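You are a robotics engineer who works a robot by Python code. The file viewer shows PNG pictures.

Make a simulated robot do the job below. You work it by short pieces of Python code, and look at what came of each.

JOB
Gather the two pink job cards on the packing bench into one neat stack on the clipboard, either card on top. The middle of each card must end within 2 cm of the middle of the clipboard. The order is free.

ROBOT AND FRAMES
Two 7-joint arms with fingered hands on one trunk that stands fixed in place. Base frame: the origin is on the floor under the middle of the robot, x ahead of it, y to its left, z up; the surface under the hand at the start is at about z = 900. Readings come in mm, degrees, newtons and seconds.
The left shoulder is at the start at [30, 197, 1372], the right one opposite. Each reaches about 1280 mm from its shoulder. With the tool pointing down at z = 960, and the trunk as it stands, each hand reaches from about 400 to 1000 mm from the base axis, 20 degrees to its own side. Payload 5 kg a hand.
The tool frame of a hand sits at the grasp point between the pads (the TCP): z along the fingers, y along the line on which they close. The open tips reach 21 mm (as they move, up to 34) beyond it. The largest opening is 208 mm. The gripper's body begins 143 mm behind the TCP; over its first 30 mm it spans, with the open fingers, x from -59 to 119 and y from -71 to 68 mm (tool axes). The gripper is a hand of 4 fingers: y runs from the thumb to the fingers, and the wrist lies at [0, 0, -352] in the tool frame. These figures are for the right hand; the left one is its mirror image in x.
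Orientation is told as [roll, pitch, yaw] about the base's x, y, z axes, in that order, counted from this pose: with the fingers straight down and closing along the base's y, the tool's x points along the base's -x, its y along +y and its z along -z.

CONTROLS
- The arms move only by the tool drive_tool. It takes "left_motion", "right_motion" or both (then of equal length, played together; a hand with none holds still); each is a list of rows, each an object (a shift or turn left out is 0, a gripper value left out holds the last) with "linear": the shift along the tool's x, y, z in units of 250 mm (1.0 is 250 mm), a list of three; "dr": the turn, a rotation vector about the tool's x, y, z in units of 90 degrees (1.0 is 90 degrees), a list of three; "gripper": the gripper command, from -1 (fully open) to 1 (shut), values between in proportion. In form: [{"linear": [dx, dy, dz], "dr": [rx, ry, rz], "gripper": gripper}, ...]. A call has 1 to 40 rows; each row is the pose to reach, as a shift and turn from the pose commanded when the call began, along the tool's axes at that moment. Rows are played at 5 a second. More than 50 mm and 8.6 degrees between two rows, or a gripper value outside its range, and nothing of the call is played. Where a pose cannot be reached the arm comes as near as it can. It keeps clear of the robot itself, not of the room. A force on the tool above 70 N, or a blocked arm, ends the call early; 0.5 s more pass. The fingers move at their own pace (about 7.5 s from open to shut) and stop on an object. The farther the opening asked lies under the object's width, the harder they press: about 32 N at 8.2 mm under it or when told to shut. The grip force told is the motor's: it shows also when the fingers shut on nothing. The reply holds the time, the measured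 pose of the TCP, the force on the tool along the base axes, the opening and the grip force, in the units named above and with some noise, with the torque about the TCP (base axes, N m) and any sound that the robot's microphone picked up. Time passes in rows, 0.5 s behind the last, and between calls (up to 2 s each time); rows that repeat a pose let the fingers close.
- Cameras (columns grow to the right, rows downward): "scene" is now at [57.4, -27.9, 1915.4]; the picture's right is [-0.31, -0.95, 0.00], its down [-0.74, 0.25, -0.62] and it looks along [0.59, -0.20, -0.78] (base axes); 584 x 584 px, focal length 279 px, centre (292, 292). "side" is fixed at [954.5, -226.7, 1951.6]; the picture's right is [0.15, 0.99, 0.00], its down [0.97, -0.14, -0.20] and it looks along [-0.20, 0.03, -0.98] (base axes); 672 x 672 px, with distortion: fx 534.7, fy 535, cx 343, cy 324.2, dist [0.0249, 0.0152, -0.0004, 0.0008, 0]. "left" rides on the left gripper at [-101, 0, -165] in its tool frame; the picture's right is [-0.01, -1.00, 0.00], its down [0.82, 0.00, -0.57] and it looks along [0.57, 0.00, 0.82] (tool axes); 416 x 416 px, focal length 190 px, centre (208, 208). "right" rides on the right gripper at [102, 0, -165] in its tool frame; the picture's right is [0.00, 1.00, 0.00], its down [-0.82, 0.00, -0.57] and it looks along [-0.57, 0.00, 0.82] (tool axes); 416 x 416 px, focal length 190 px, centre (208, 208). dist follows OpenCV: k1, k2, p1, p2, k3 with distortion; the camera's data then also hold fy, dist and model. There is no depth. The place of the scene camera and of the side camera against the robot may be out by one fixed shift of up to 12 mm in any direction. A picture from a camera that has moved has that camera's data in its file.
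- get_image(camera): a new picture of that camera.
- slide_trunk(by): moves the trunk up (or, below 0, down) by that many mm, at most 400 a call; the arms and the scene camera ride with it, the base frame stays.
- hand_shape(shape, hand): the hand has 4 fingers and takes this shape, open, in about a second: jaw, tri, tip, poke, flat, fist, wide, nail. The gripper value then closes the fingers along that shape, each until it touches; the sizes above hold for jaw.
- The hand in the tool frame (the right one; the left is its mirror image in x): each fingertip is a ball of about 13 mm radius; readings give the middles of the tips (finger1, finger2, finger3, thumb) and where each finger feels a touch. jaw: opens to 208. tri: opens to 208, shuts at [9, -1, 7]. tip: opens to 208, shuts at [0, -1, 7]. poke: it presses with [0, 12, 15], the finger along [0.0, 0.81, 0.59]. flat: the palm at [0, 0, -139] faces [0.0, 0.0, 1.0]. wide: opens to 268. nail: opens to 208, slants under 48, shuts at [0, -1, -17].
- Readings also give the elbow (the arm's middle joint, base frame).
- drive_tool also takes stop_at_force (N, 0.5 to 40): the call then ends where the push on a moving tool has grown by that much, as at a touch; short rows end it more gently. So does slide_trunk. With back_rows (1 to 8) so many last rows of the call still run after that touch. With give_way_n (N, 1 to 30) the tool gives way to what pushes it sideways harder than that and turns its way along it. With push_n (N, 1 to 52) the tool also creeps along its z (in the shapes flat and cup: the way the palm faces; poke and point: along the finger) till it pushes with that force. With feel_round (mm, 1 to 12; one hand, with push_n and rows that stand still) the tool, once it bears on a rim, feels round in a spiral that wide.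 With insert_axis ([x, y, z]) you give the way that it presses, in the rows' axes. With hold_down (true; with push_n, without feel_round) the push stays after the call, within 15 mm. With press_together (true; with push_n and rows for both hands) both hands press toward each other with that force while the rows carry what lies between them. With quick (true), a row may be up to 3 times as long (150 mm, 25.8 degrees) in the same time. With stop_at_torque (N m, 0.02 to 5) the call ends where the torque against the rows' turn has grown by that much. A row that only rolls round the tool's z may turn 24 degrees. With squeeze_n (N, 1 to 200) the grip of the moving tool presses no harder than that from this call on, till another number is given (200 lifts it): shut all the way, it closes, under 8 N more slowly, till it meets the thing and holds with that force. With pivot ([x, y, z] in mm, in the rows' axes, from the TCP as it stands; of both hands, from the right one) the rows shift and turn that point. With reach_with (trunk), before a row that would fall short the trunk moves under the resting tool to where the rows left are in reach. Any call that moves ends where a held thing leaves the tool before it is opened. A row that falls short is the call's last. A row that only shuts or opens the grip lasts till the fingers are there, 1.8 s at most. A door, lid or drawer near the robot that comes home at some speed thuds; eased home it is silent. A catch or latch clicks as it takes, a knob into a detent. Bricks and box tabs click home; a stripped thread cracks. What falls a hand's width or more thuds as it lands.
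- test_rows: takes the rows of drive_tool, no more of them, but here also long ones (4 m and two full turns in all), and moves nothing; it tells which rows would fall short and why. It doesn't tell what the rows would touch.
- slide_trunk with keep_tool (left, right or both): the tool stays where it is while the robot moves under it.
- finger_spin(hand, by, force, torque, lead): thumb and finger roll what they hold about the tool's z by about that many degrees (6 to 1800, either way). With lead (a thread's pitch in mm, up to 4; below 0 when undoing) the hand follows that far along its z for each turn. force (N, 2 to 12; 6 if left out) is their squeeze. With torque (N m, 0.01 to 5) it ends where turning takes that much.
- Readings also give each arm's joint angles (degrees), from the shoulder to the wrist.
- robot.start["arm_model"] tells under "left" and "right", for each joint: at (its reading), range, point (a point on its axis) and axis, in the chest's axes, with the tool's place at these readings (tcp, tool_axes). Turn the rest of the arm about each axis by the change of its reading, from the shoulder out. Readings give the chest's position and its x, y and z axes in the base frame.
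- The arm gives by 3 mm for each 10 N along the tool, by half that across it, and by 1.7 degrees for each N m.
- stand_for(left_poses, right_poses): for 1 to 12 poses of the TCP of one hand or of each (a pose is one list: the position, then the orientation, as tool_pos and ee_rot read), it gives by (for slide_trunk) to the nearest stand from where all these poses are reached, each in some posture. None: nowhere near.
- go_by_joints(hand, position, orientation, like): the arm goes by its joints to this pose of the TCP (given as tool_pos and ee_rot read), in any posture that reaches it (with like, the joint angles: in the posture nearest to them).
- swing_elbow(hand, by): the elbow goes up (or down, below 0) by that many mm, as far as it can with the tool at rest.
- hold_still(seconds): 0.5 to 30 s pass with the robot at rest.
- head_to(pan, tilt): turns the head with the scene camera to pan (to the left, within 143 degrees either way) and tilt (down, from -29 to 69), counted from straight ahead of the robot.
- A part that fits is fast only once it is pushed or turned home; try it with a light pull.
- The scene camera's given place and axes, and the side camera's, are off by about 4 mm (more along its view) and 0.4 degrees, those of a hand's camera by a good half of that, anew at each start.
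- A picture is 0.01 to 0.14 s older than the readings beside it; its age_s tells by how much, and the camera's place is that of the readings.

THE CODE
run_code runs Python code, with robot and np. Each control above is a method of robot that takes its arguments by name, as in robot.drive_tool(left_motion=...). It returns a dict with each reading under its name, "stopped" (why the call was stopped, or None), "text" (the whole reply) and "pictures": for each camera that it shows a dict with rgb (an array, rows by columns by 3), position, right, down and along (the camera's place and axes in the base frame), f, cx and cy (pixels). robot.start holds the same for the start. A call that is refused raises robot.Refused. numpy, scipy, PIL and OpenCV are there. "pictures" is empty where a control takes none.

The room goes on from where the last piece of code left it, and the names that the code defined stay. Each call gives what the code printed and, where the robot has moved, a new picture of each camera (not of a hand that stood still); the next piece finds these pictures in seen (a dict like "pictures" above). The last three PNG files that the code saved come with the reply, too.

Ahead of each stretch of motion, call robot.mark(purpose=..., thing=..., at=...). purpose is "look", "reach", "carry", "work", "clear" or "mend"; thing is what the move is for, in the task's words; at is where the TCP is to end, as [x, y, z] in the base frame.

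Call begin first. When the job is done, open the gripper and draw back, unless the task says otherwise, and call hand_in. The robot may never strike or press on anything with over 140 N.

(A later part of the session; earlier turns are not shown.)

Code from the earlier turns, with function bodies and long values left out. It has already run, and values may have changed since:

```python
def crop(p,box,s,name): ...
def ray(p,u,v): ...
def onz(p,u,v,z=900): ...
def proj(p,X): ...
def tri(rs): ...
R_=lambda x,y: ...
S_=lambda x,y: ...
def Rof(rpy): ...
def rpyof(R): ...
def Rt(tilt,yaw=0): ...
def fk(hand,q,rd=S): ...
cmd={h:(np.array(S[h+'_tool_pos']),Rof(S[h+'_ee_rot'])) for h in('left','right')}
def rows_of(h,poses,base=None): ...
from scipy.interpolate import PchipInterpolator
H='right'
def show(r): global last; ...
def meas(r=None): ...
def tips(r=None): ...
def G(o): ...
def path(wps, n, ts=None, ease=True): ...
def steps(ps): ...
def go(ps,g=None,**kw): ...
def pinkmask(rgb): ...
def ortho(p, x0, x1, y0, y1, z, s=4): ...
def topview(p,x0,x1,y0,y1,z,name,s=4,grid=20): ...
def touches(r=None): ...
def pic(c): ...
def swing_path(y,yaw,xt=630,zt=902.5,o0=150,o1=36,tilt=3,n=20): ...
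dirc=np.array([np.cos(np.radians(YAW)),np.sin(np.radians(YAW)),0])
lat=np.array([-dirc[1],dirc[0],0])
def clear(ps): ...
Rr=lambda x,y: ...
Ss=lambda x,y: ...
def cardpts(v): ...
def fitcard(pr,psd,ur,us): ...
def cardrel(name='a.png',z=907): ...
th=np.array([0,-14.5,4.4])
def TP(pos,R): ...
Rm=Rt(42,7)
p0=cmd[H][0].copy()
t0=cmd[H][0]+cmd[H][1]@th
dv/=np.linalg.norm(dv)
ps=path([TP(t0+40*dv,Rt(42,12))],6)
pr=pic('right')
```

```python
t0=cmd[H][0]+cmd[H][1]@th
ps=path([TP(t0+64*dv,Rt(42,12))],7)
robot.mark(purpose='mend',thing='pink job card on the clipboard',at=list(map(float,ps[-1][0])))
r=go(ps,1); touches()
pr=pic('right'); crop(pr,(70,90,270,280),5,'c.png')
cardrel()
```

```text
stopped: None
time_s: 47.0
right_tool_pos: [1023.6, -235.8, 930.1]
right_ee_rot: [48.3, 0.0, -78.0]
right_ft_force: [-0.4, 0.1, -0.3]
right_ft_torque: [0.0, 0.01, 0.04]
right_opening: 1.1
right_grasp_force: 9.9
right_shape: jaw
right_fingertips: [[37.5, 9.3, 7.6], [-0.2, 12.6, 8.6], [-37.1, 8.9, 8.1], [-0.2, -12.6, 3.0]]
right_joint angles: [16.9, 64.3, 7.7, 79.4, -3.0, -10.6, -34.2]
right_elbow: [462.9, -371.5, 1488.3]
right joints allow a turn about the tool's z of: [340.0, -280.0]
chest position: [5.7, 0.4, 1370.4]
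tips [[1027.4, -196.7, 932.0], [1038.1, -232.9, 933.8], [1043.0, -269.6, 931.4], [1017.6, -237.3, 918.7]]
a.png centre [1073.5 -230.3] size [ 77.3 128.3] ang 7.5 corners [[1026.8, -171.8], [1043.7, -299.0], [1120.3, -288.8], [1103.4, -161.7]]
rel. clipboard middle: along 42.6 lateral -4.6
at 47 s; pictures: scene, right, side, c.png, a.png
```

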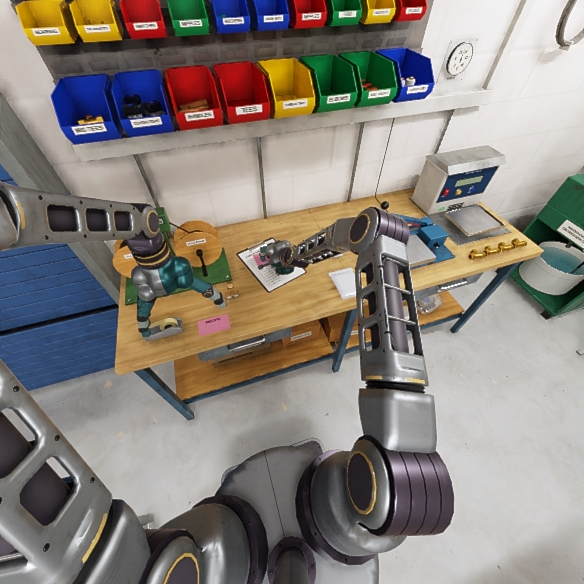

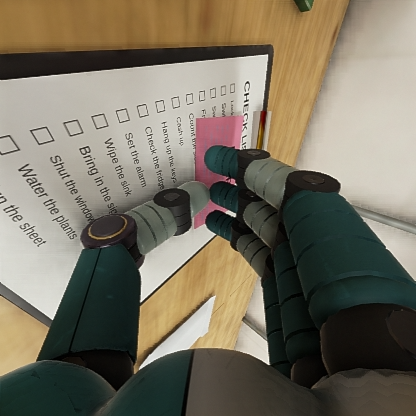

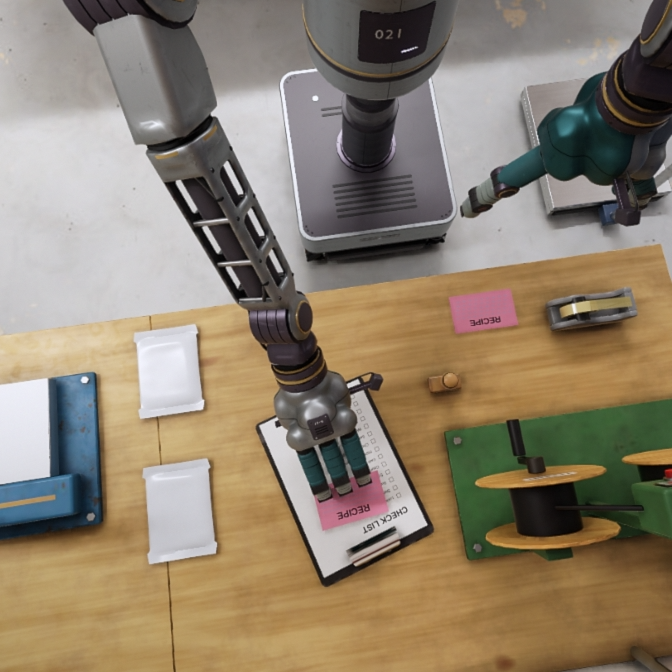

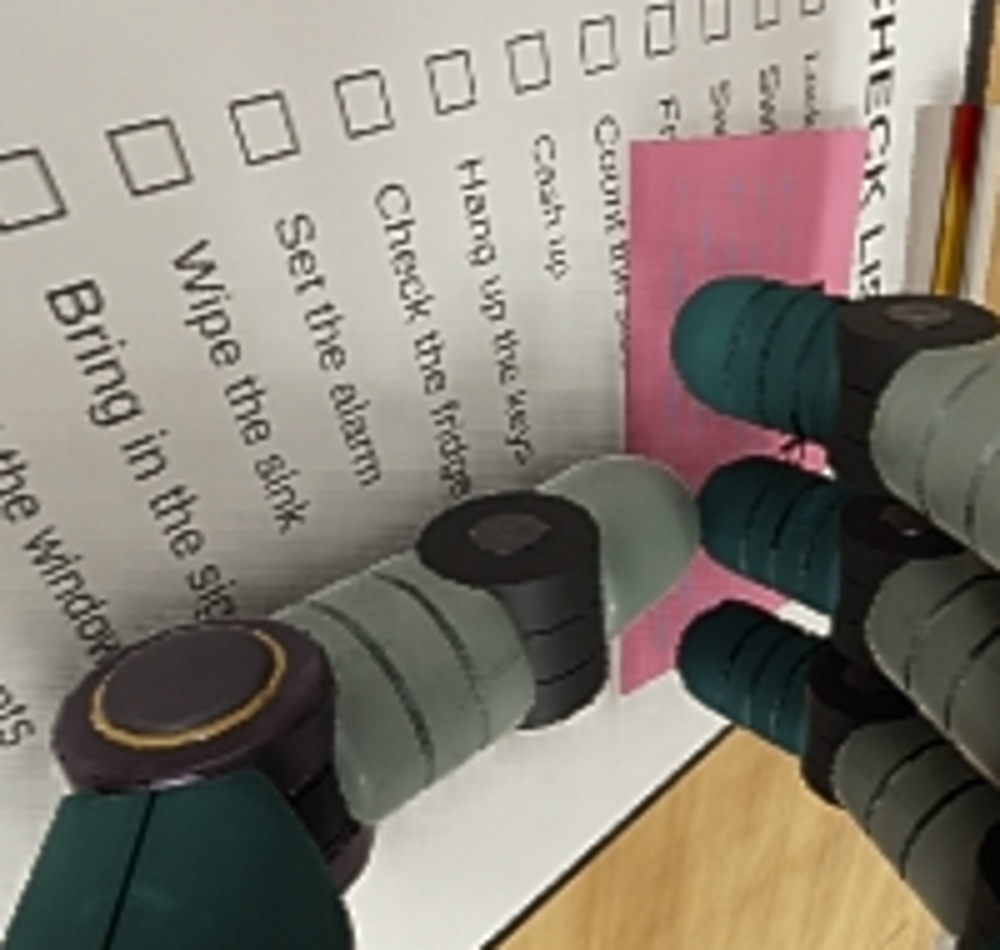

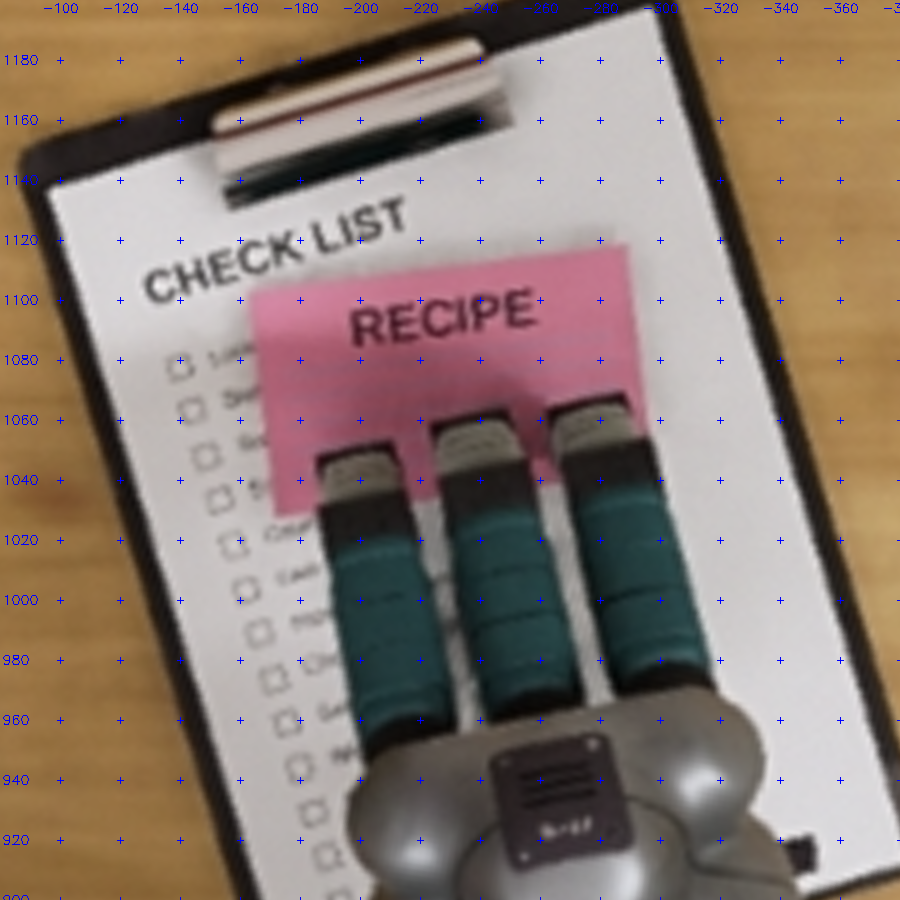

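```python
def thv(o): return np.array([0,-14.5-o/2,min(6,4+o/40)])
def thumb_path(pts,Rs,os,ts,n):
    V=np.array([np.r_[p,a] for p,a in zip(pts,Rs)],float); f=PchipInterpolator(ts,V); out=[];gs=[]
    for i in range(1,n+1):
        v=f(i/n); o=os[i-1]; R=Rt(v[3],v[4]); out.append((v[:3]-R@thv(o),R)); gs.append(G(o))
    return out,gs
t0=cmd[H][0]+cmd[H][1]@thv(0)
n=22; os=np.clip((np.arange(1,n+1)-1)*5.5,0,96); os[1]=0; os[2]=13
ps,gs=thumb_path([t0,t0+[2,1,14],[1075,-214,944],[1112,-202.5,936],[1113,-202,923]],[(42,12),(42,12),(43,9),(43,7.5),(43,7.5)],os,[0,.14,.5,.82,1],n)
print(steps(ps)); t=robot.test_rows(right_motion=rows_of(H,ps))['text']; print(t); assert t.startswith('every')
robot.mark(purpose='mend',thing='pink job card on the clipboard',at=list(map(float,ps[-1][0])))
r=go(ps,gs); touches()
pr=pic('right'); crop(pr,(20,90,220,280),5,'c.png')
cardrel()
```

```text
(np.float64(12.377680765683733), np.float64(0.5421116159580373))
every row is in reach
right fingertips at the last pose, as now bent (base frame): [[1158.0, -158.0, 975.0], [1165.0, -194.0, 978.0], [1167.0, -231.0, 975.0], [1144.0, -197.0, 962.0]]
stopped: None
time_s: 52.4
right_tool_pos: [1149.8, -196.5, 974.9]
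right_ee_rot: [47.2, 0.0, -82.5]
right_ft_force: [0.0, 0.1, 0.7]
right_ft_torque: [0.0, 0.04, -0.02]
right_opening: 95.0
right_grasp_force: 0.0
right_shape: jaw
right_fingertips: [[37.2, 61.5, 8.4], [-0.1, 62.0, 8.0], [-36.4, 59.9, 7.5], [0.1, -63.0, 6.0]]
right_joint angles: [1.9, 75.4, -9.3, 49.0, 7.6, 8.1, -23.6]
right_elbow: [504.9, -247.3, 1438.4]
right joints allow a turn about the tool's z of: [230.0, -200.0]
chest position: [6.2, 0.9, 1370.4]
tips [[1192.5, -153.4, 1014.3], [1197.4, -190.3, 1015.0], [1200.4, -226.6, 1013.8], [1111.7, -201.4, 924.6]]
a.png centre [1093.6 -284.3] size [48.1 15.3] ang 7.4 corners [[1068.7, -279.8], [1070.7, -295.0], [1118.4, -288.8], [1116.5, -273.6]]
rel. clipboard middle: along 46.3 lateral -62.0
at 52 s; pictures: scene, right, side, c.png, a.png
```

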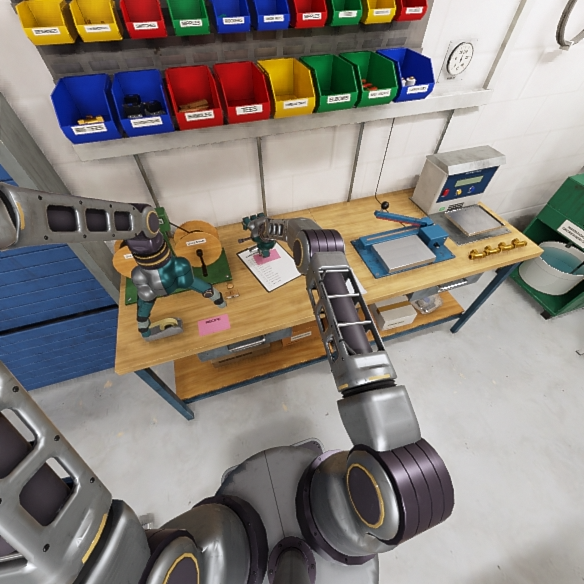

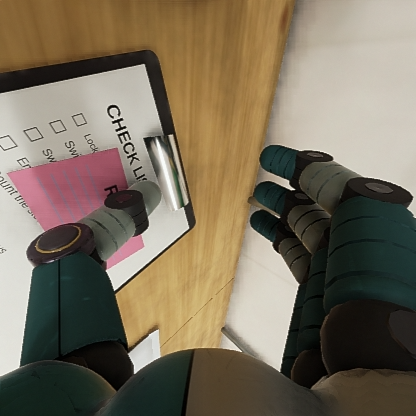

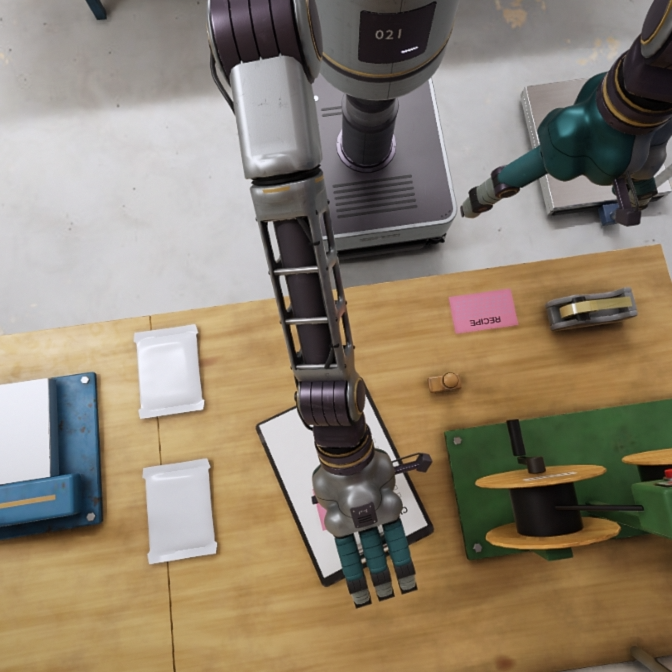

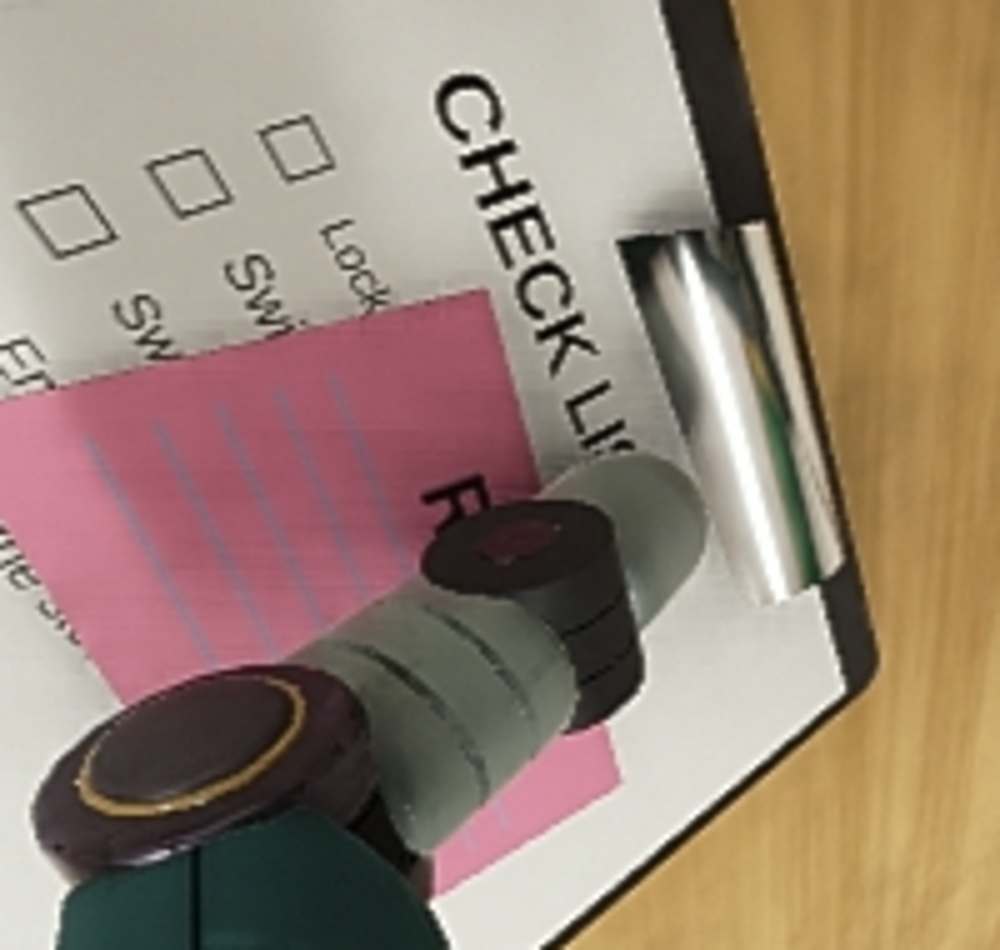

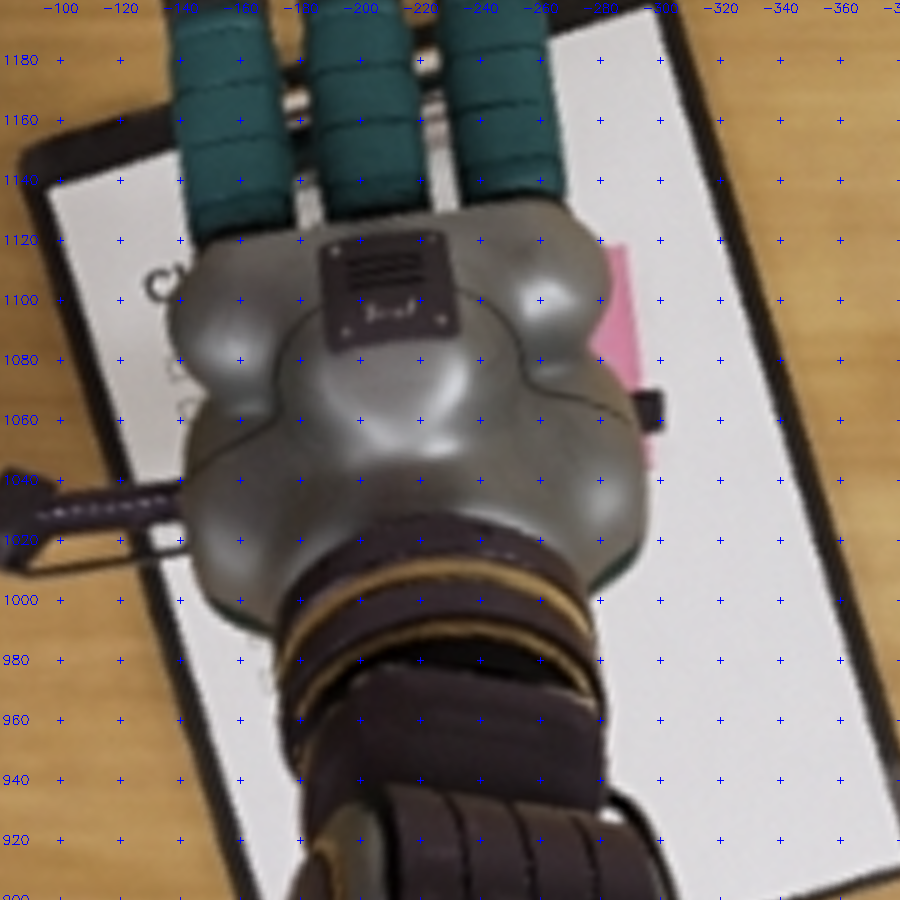

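```python
p0,R1=cmd[H]
r=go([(p0+[1.5,0,-2.5],R1),(p0+[2,0,-4.5],R1)]); touches()
topview(pic('right'),980,1180,-320,-120,906,'a.png')
```

```text
stopped: None
time_s: 53.5
right_tool_pos: [1154.3, -195.1, 971.5]
right_ee_rot: [47.0, 0.0, -82.5]
right_ft_force: [-0.5, 0.4, 0.4]
right_ft_torque: [-0.04, 0.05, -0.02]
right_opening: 95.0
right_grasp_force: 0.1
right_shape: jaw
right_fingertips: [[37.2, 61.5, 8.4], [-0.1, 62.0, 8.0], [-36.4, 59.9, 7.5], [0.1, -63.0, 6.0]]
right_touch: [-, -, -, [-0.6, -69.4, 23.3]]
right_joint angles: [1.9, 76.4, -9.6, 47.4, 7.6, 9.0, -23.3]
right_elbow: [504.5, -243.0, 1433.9]
right joints allow a turn about the tool's z of: [230.0, -200.0]
chest position: [6.3, -0.2, 1370.8]
tips [[1197.1, -151.9, 1010.7], [1202.0, -188.9, 1011.4], [1205.0, -225.1, 1010.2], [1116.0, -200.0, 921.3]]
touch rel (base axes) [  8.3   0.4 -16.5] at [1124.3 -199.6  904.9]
a.png centre [1066.2 -223.4] size [ 75.9 128.3] ang 7.3 corners [[1020.4, -164.6], [1036.8, -291.8], [1112.0, -282.2], [1095.7, -154.9]]
at 54 s; pictures: scene, right, side, a.png
```

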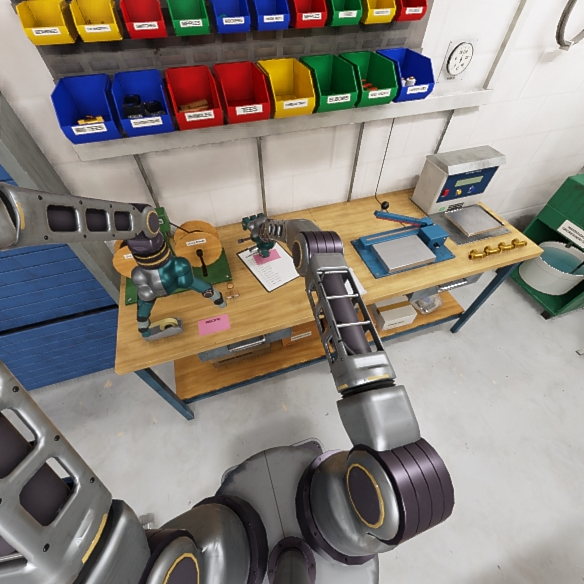

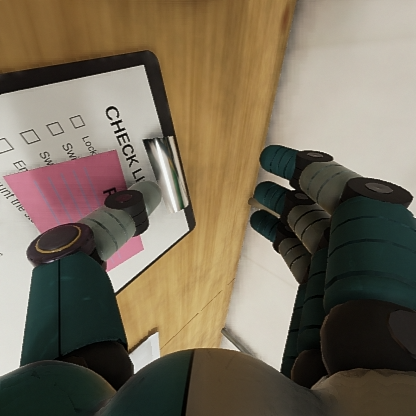

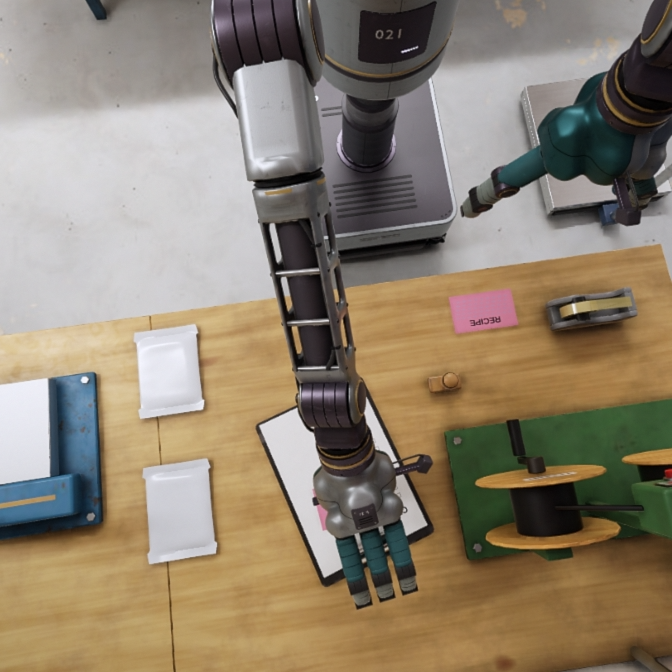

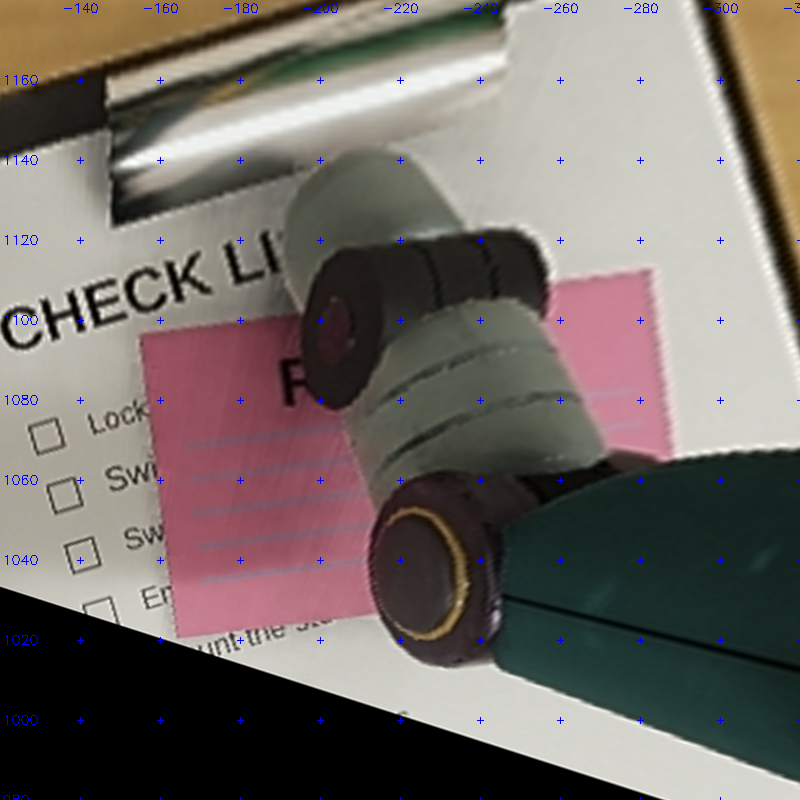

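```python
p0,R1=cmd[H]
d7=-np.array([np.cos(np.radians(7)),np.sin(np.radians(7)),0])
ps=path([(p0+46*d7,R1)],10)
robot.mark(purpose='mend',thing='pink job card on the clipboard',at=list(map(float,ps[-1][0])))
r=go(ps); touches()
topview(pic('right'),950,1150,-320,-120,906,'b.png')
cardrel()
```

```text
stopped: None
time_s: 56.0
right_tool_pos: [1106.0, -201.6, 970.8]
right_ee_rot: [47.4, -0.1, -82.5]
right_ft_force: [2.4, 0.7, 4.8]
right_ft_torque: [0.01, 0.01, 0.03]
right_opening: 95.7
right_grasp_force: 0.1
right_shape: jaw
right_fingertips: [[37.2, 61.5, 8.4], [-0.1, 62.0, 8.0], [-36.4, 59.9, 7.5], [0.1, -63.0, 6.0]]
right_touch: [-, -, -, [-0.9, -70.6, 21.8]]
right_joint angles: [2.9, 69.4, -6.7, 62.7, 6.4, 0.1, -25.1]
right_elbow: [491.8, -268.8, 1481.6]
right joints allow a turn about the tool's z of: [270.0, -230.0]
chest position: [6.0, -0.2, 1370.8]
tips [[1148.5, -158.4, 1010.3], [1153.4, -195.4, 1011.0], [1156.4, -231.6, 1009.9], [1068.1, -206.6, 920.4]]
touch rel (base axes) [  6.6  -0.2 -16.3] at [1074.7 -206.8  904.1]
b.png centre [1037.2 -241.1] size [ 77.4 131.1] ang 25.6 corners [[974.0, -198.6], [1030.6, -316.9], [1100.3, -283.5], [1043.8, -165.3]]
a.png centre [1055.3 -274.9] size [76.5 63.2] ang 26.1 corners [[1007.1, -263.4], [1034.9, -320.1], [1103.6, -286.4], [1075.8, -229.7]]
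rel. clipboard middle: along 12.4 lateral -42.0
at 56 s; pictures: scene, right, side, b.png, a.png
```

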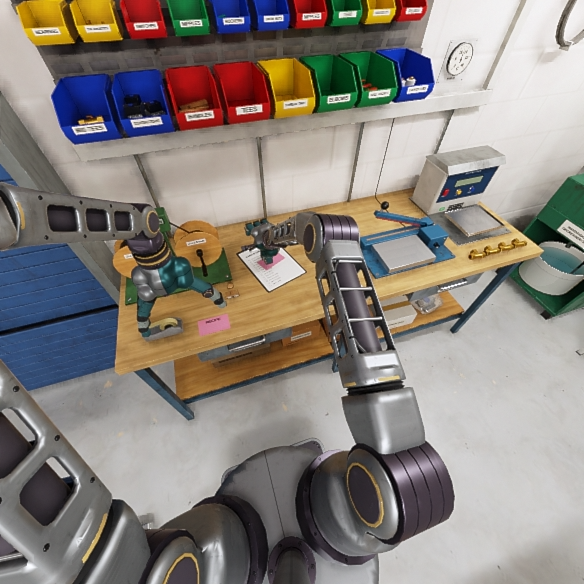

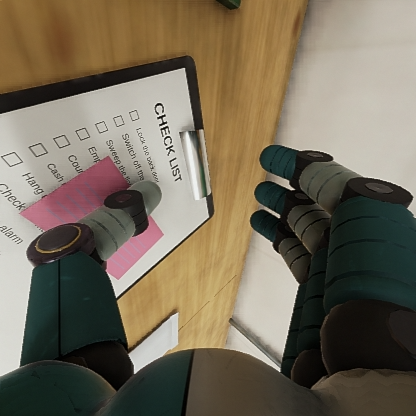

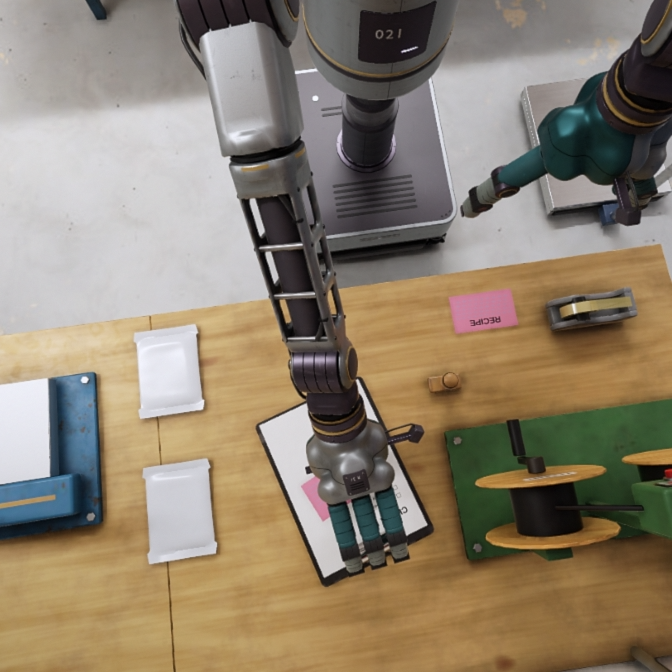

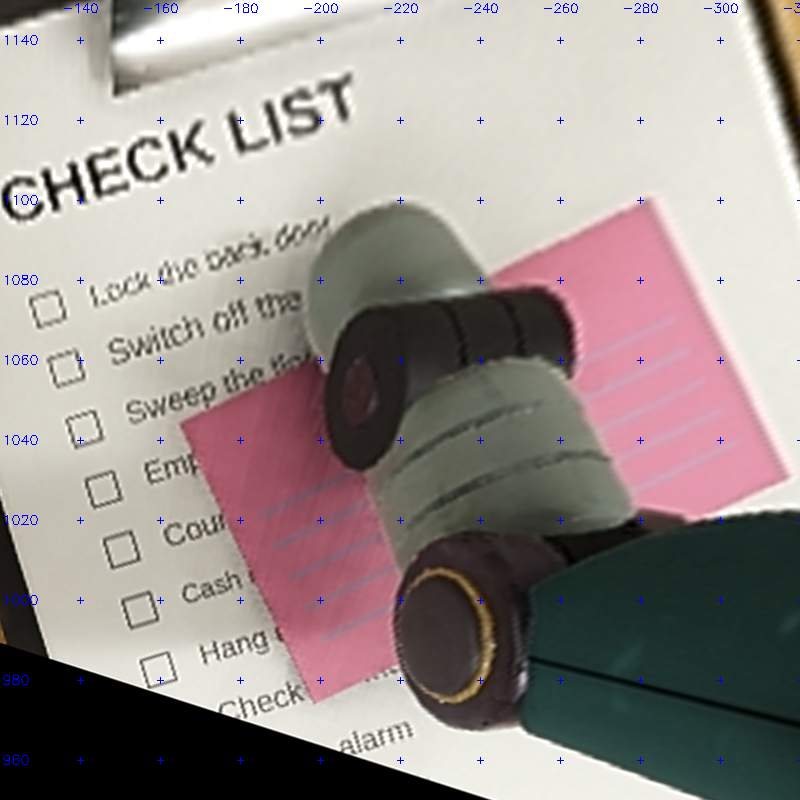

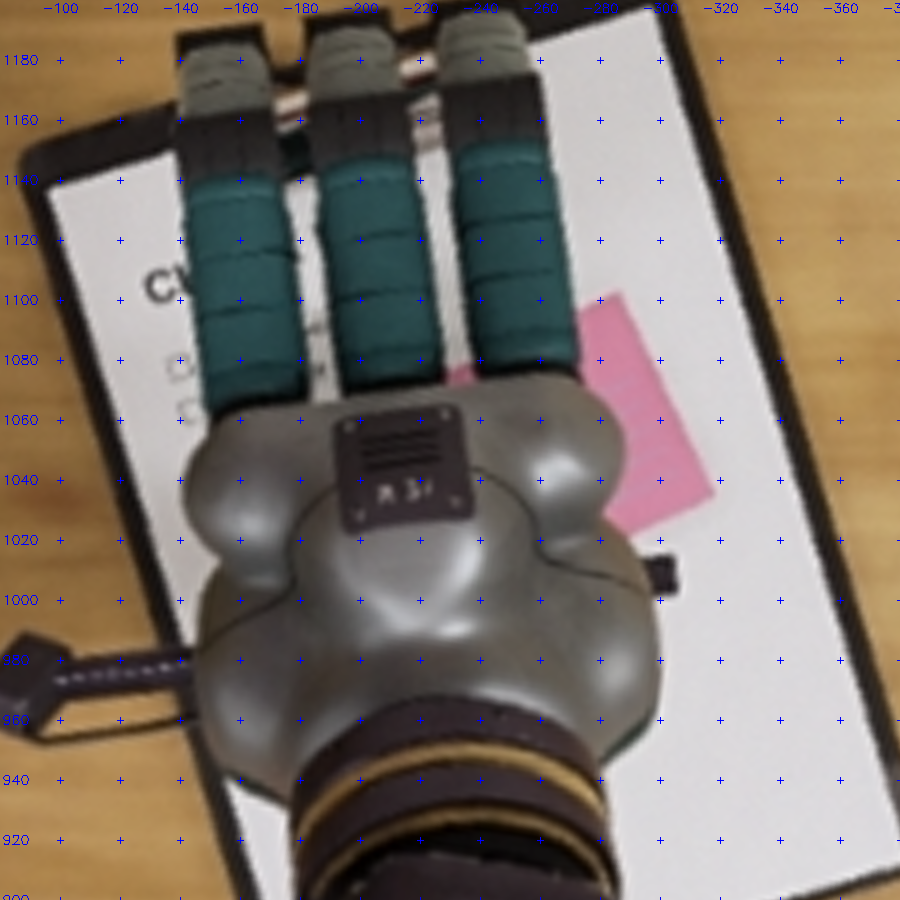

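```python
p0,R1=cmd[H]; off=p0-(p0+R1@thv(96)); zc=(p0+R1@thv(96))[2]; print(p0+R1@thv(96))
pts=[(1071,-207,zc+4),(1074,-209,zc+10),(1081,-219,zc+13),(1090,-235,zc+14),(1098,-250,zc+13),(1103,-259,zc+10),(1104,-261.5,zc+5),(1103.5,-262,zc+1.5),(1101,-263,zc+1),(1097,-265,zc+1),(1092,-267,zc+1),(1087,-269,zc+1),(1083.5,-270.7,zc+1),(1082,-271.5,zc+1)]
ps=[(np.array(q)+off,R1) for q in pts]
t=robot.test_rows(right_motion=rows_of(H,ps))['text']; assert t.startswith('every')
robot.mark(purpose='mend',thing='pink job card on the clipboard',at=list(map(float,ps[-1][0])))
r=go(ps); touches()
topview(pic('right'),930,1130,-330,-130,906,'b.png')
cardrel()
```

```text
[1069.3 -207.6  918.5]
stopped: None
time_s: 59.2
right_tool_pos: [1119.1, -265.8, 970.4]
right_ee_rot: [47.3, -0.1, -82.5]
right_ft_force: [1.0, 0.4, 2.5]
right_ft_torque: [0.02, 0.09, 0.0]
right_opening: 95.1
right_grasp_force: 0.1
right_shape: jaw
right_fingertips: [[37.2, 61.5, 8.4], [-0.1, 62.0, 8.0], [-36.4, 59.9, 7.5], [-0.2, -63.0, 4.6]]
right_touch: [-, -, -, [-1.5, -70.8, 21.9]]
right_joint angles: [9.5, 70.1, -1.6, 57.4, 3.8, 4.4, -29.3]
right_elbow: [486.4, -313.3, 1458.8]
right joints allow a turn about the tool's z of: [250.0, -200.0]
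chest position: [6.2, -0.7, 1370.8]
tips [[1161.7, -222.6, 1009.8], [1166.6, -259.6, 1010.5], [1169.6, -295.8, 1009.4], [1080.1, -271.2, 921.0]]
touch rel (base axes) [  7.5  -0.4 -17.5] at [1087.7 -271.6  903.5]
b.png centre [1018.5 -228.2] size [ 76.9 104.8] ang 19.4 corners [[964.9, -191.5], [999.7, -290.3], [1072.2, -264.8], [1037.3, -166.0]]
a.png centre [1016.3 -208.7] size [77.6 49.7] ang 18.9 corners [[971.5, -197.8], [987.6, -244.8], [1061.1, -219.6], [1044.9, -172.6]]
rel. clipboard middle: along -6.0 lateral 32.6
at 59 s; pictures: scene, right, side, b.png, a.png
```

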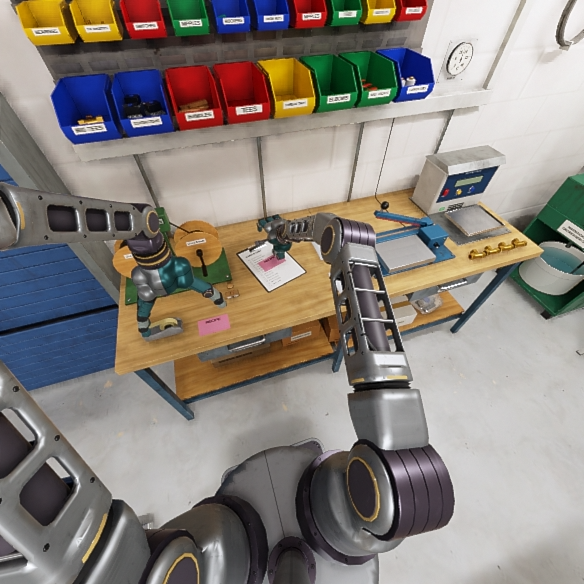

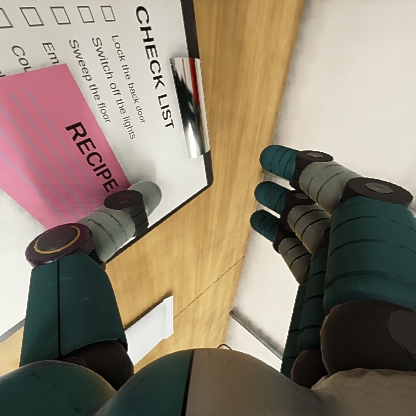

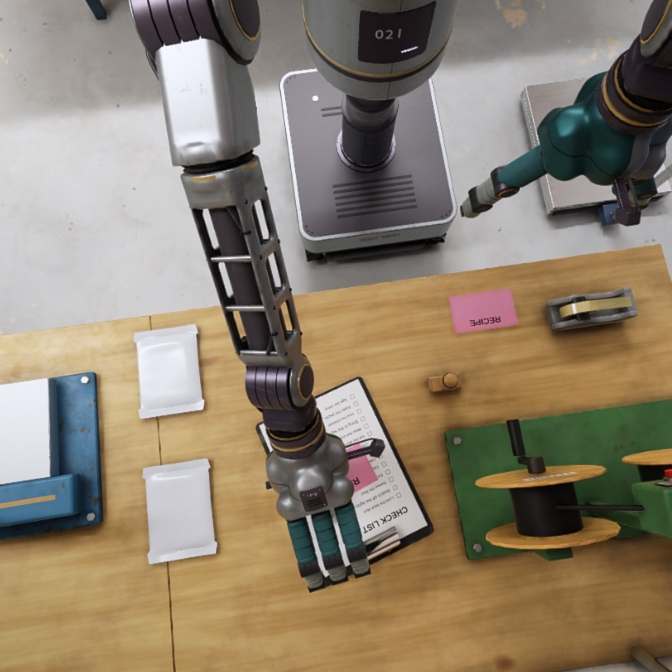

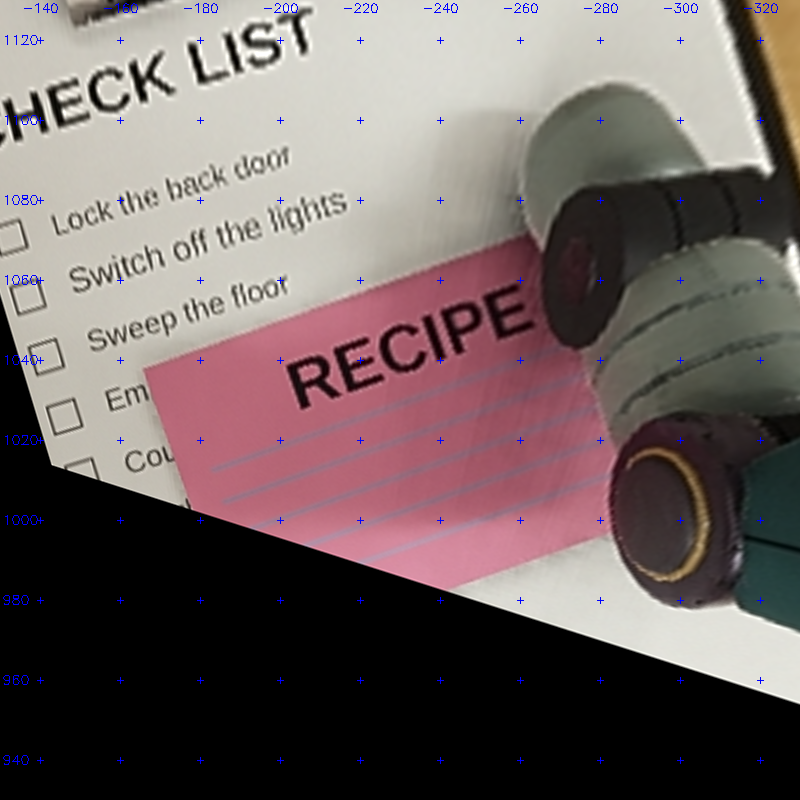

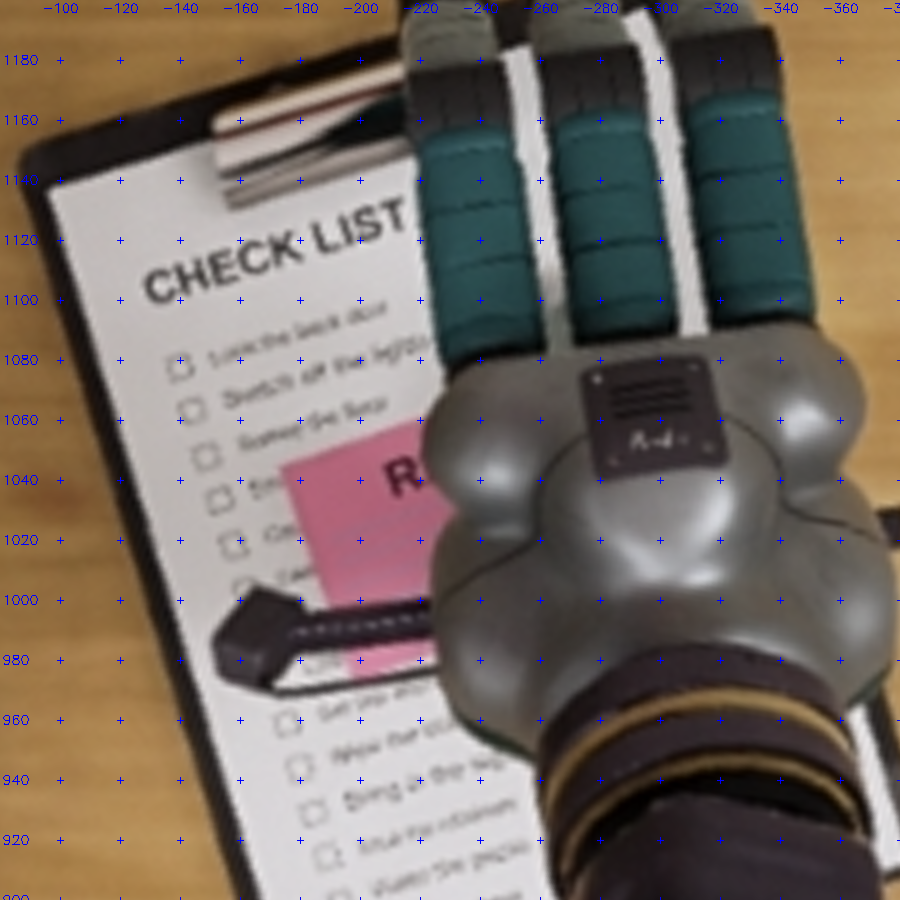

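```python
Rd=Rt(48); oA=190
preA=np.array([800,89.5,922])-Rd@np.array([0,oA/2+13,8.])
p0,R1=cmd[H]
n=36
ps=path([(p0+[2,0,22],R1),([1040,-262,1020],Rt(43,6)),([760,-215,1008],Rt(44,2)),([685,-110,925],Rt(46,0)),([705,60,880],Rd),(preA,Rd)],n,ts=[0,.06,.17,.45,.64,.87,1],ease=False)
os=np.clip(96+5.4*(np.arange(1,n+1)-15),96,oA)
pl,Rl=cmd['left']
obst=[(pl+Rl@np.array(c,float),rad) for c,rad in [((0,-120,6),18),((0,-115,-28),18),((0,-100,-80),22),((0,-30,-180),65),((0,30,-180),65),((37,117,8),15),((-37,117,8),15),((0,0,-280),50)]]
obst+=[(np.array([882,-18,z]),32) for z in (915,945,975)]+[(np.array([975,74,990]),30),(np.array([765,250,935]),45)]
def handballs(o):
    b=[((0,-o/2-15,6),19),((0,-33-.4*o,-26),18),((0,-65-.18*o,-72),20),((0,0,-180),85),((0,0,-280),55),((0,0,-352),65),((102,0,-165),25)]
    for x in(-37,0,37): b+=[((x,o/2+13,8),14),((x,39+.38*o,-20),16),((x,54+.22*o,-72),18)]
    return b
def check(ps,os,extra=[]):
    out=[]
    for q,o in zip(ps,os):
        mb=mo=1e9
        for c,rad in handballs(o)+extra:
            X=q[0]+q[1]@np.array(c,float); mb=min(mb,np.hypot(max(0,660-X[0]),max(0,X[2]-900))-rad)
            for Y,r2 in obst: mo=min(mo,np.linalg.norm(X-Y)-rad-r2)
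        out.append((round(mb),round(mo)))
    return out
print(steps(ps),check(ps,os))
print(robot.test_rows(right_motion=rows_of(H,ps))['text'])
```

```text
(np.float64(32.60285154695496), np.float64(0.4916041535997964)) [(11, 171), (21, 176), (30, 178), (40, 175), (47, 171), (51, 166), (51, 162), (50, 161), (50, 163), (49, 168), (48, 167), (47, 156), (45, 141), (44, 127), (42, 115), (38, 107), (32, 100), (20, 93), (5, 90), (-11, 90), (-1, 94), (8, 96), (13, 89), (14, 80), (15, 70), (15, 61), (15, 55), (14, 52), (13, 53), (12, 57), (12, 56), (11, 56), (10, 58), (8, 61), (6, 63), (4, 62)]
every row is in reach
right fingertips at the last pose, as now bent (base frame): [[764.0, 126.0, 891.0], [764.0, 89.0, 891.0], [764.0, 52.0, 890.0], [670.0, 89.0, 810.0]]
at 59 s; pictures: scene, side
```

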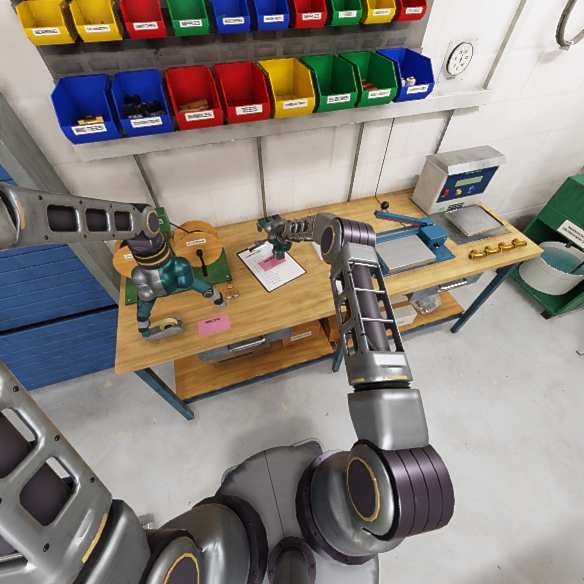

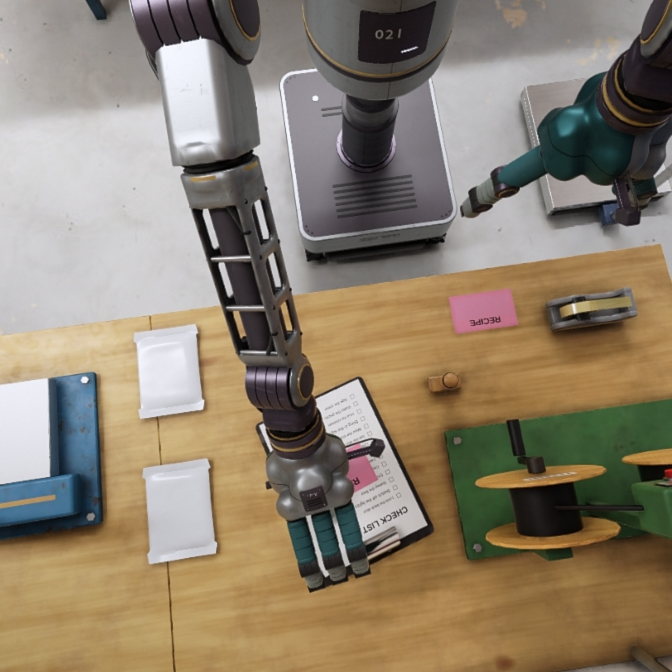

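```python
Rd=Rt(49)
preA=np.array([799,89.5,924])-Rd@np.array([0,oA/2+13,8.])
ps=path([(p0+[2,0,22],R1),([1040,-260,1018],Rt(43,6)),([705,-180,1002],Rt(45,2)),([668,-85,928],Rt(47,0)),([692,62,882],Rd),(preA,Rd)],n,ts=[0,.06,.17,.5,.66,.87,1],ease=False)
ck=check(ps,os); print(steps(ps),ck); assert min(c[0] for c in ck)>=5 and min(c[1] for c in ck)>40
t=robot.test_rows(right_motion=rows_of(H,ps))['text']; assert t.startswith('every')
robot.mark(purpose='reach',thing='left pink job card',at=list(map(float,ps[-1][0])))
r=go(ps,[G(o) for o in os]); touches(); print(cmd[H][0])
topview(pic('right'),630,830,-10,190,902,'b.png')
topview(pic('side'),630,830,-10,190,902,'c.png')
rc1=cardrel()
```

```text
(np.float64(35.13300158142527), np.float64(0.5847488830636113)) [(11, 171), (21, 176), (30, 178), (38, 174), (46, 169), (49, 164), (49, 159), (48, 157), (48, 159), (47, 165), (46, 157), (45, 145), (44, 127), (43, 112), (41, 100), (37, 93), (33, 89), (28, 85), (22, 81), (16, 80), (16, 83), (24, 86), (30, 80), (33, 75), (34, 67), (34, 60), (34, 56), (32, 54), (30, 55), (28, 58), (26, 64), (25, 67), (21, 66), (17, 67), (13, 66), (8, 63)]
stopped: None
time_s: 67.5
right_tool_pos: [712.5, 91.3, 858.1]
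right_ee_rot: [41.3, 0.1, -89.7]
right_ft_force: [0.3, 0.4, 0.2]
right_ft_torque: [0.01, 0.01, 0.02]
right_opening: 187.9
right_grasp_force: 0.1
right_shape: jaw
right_fingertips: [[36.3, 108.2, 7.3], [0.0, 108.1, 8.3], [-36.7, 108.1, 8.2], [-0.4, -111.0, 6.8]]
right_joint angles: [-15.4, 71.3, 7.3, 112.8, 41.2, -52.6, -32.5]
right_elbow: [483.5, -116.3, 1519.2]
right joints allow a turn about the tool's z of: [270.0, -230.0]
chest position: [6.0, 0.9, 1368.9]
tips [[798.4, 127.9, 924.1], [799.2, 91.6, 923.2], [799.3, 54.9, 923.2], [633.6, 90.6, 779.7]]
[712.2  89.5 859.2]
b.png centre [753.5  89.8] size [ 77.  131.8] ang 0.2 corners [[714.9, 155.6], [715.2, 23.8], [792.2, 24.0], [791.9, 155.8]]
c.png centre [753.   80.1] size [107.5  72.8] ang 90.0 corners [[716.6, 26.4], [789.4, 26.4], [789.4, 133.9], [716.6, 133.9]]
a.png centre [1029.1 -245.2] size [ 76.8 128. ] ang 19.0 corners [[971.9, -197.2], [1013.7, -318.2], [1086.3, -293.1], [1044.5, -172.1]]
rel. clipboard middle: along -4.2 lateral -6.0
at 68 s; pictures: scene, right, side, b.png, c.png, a.png
```

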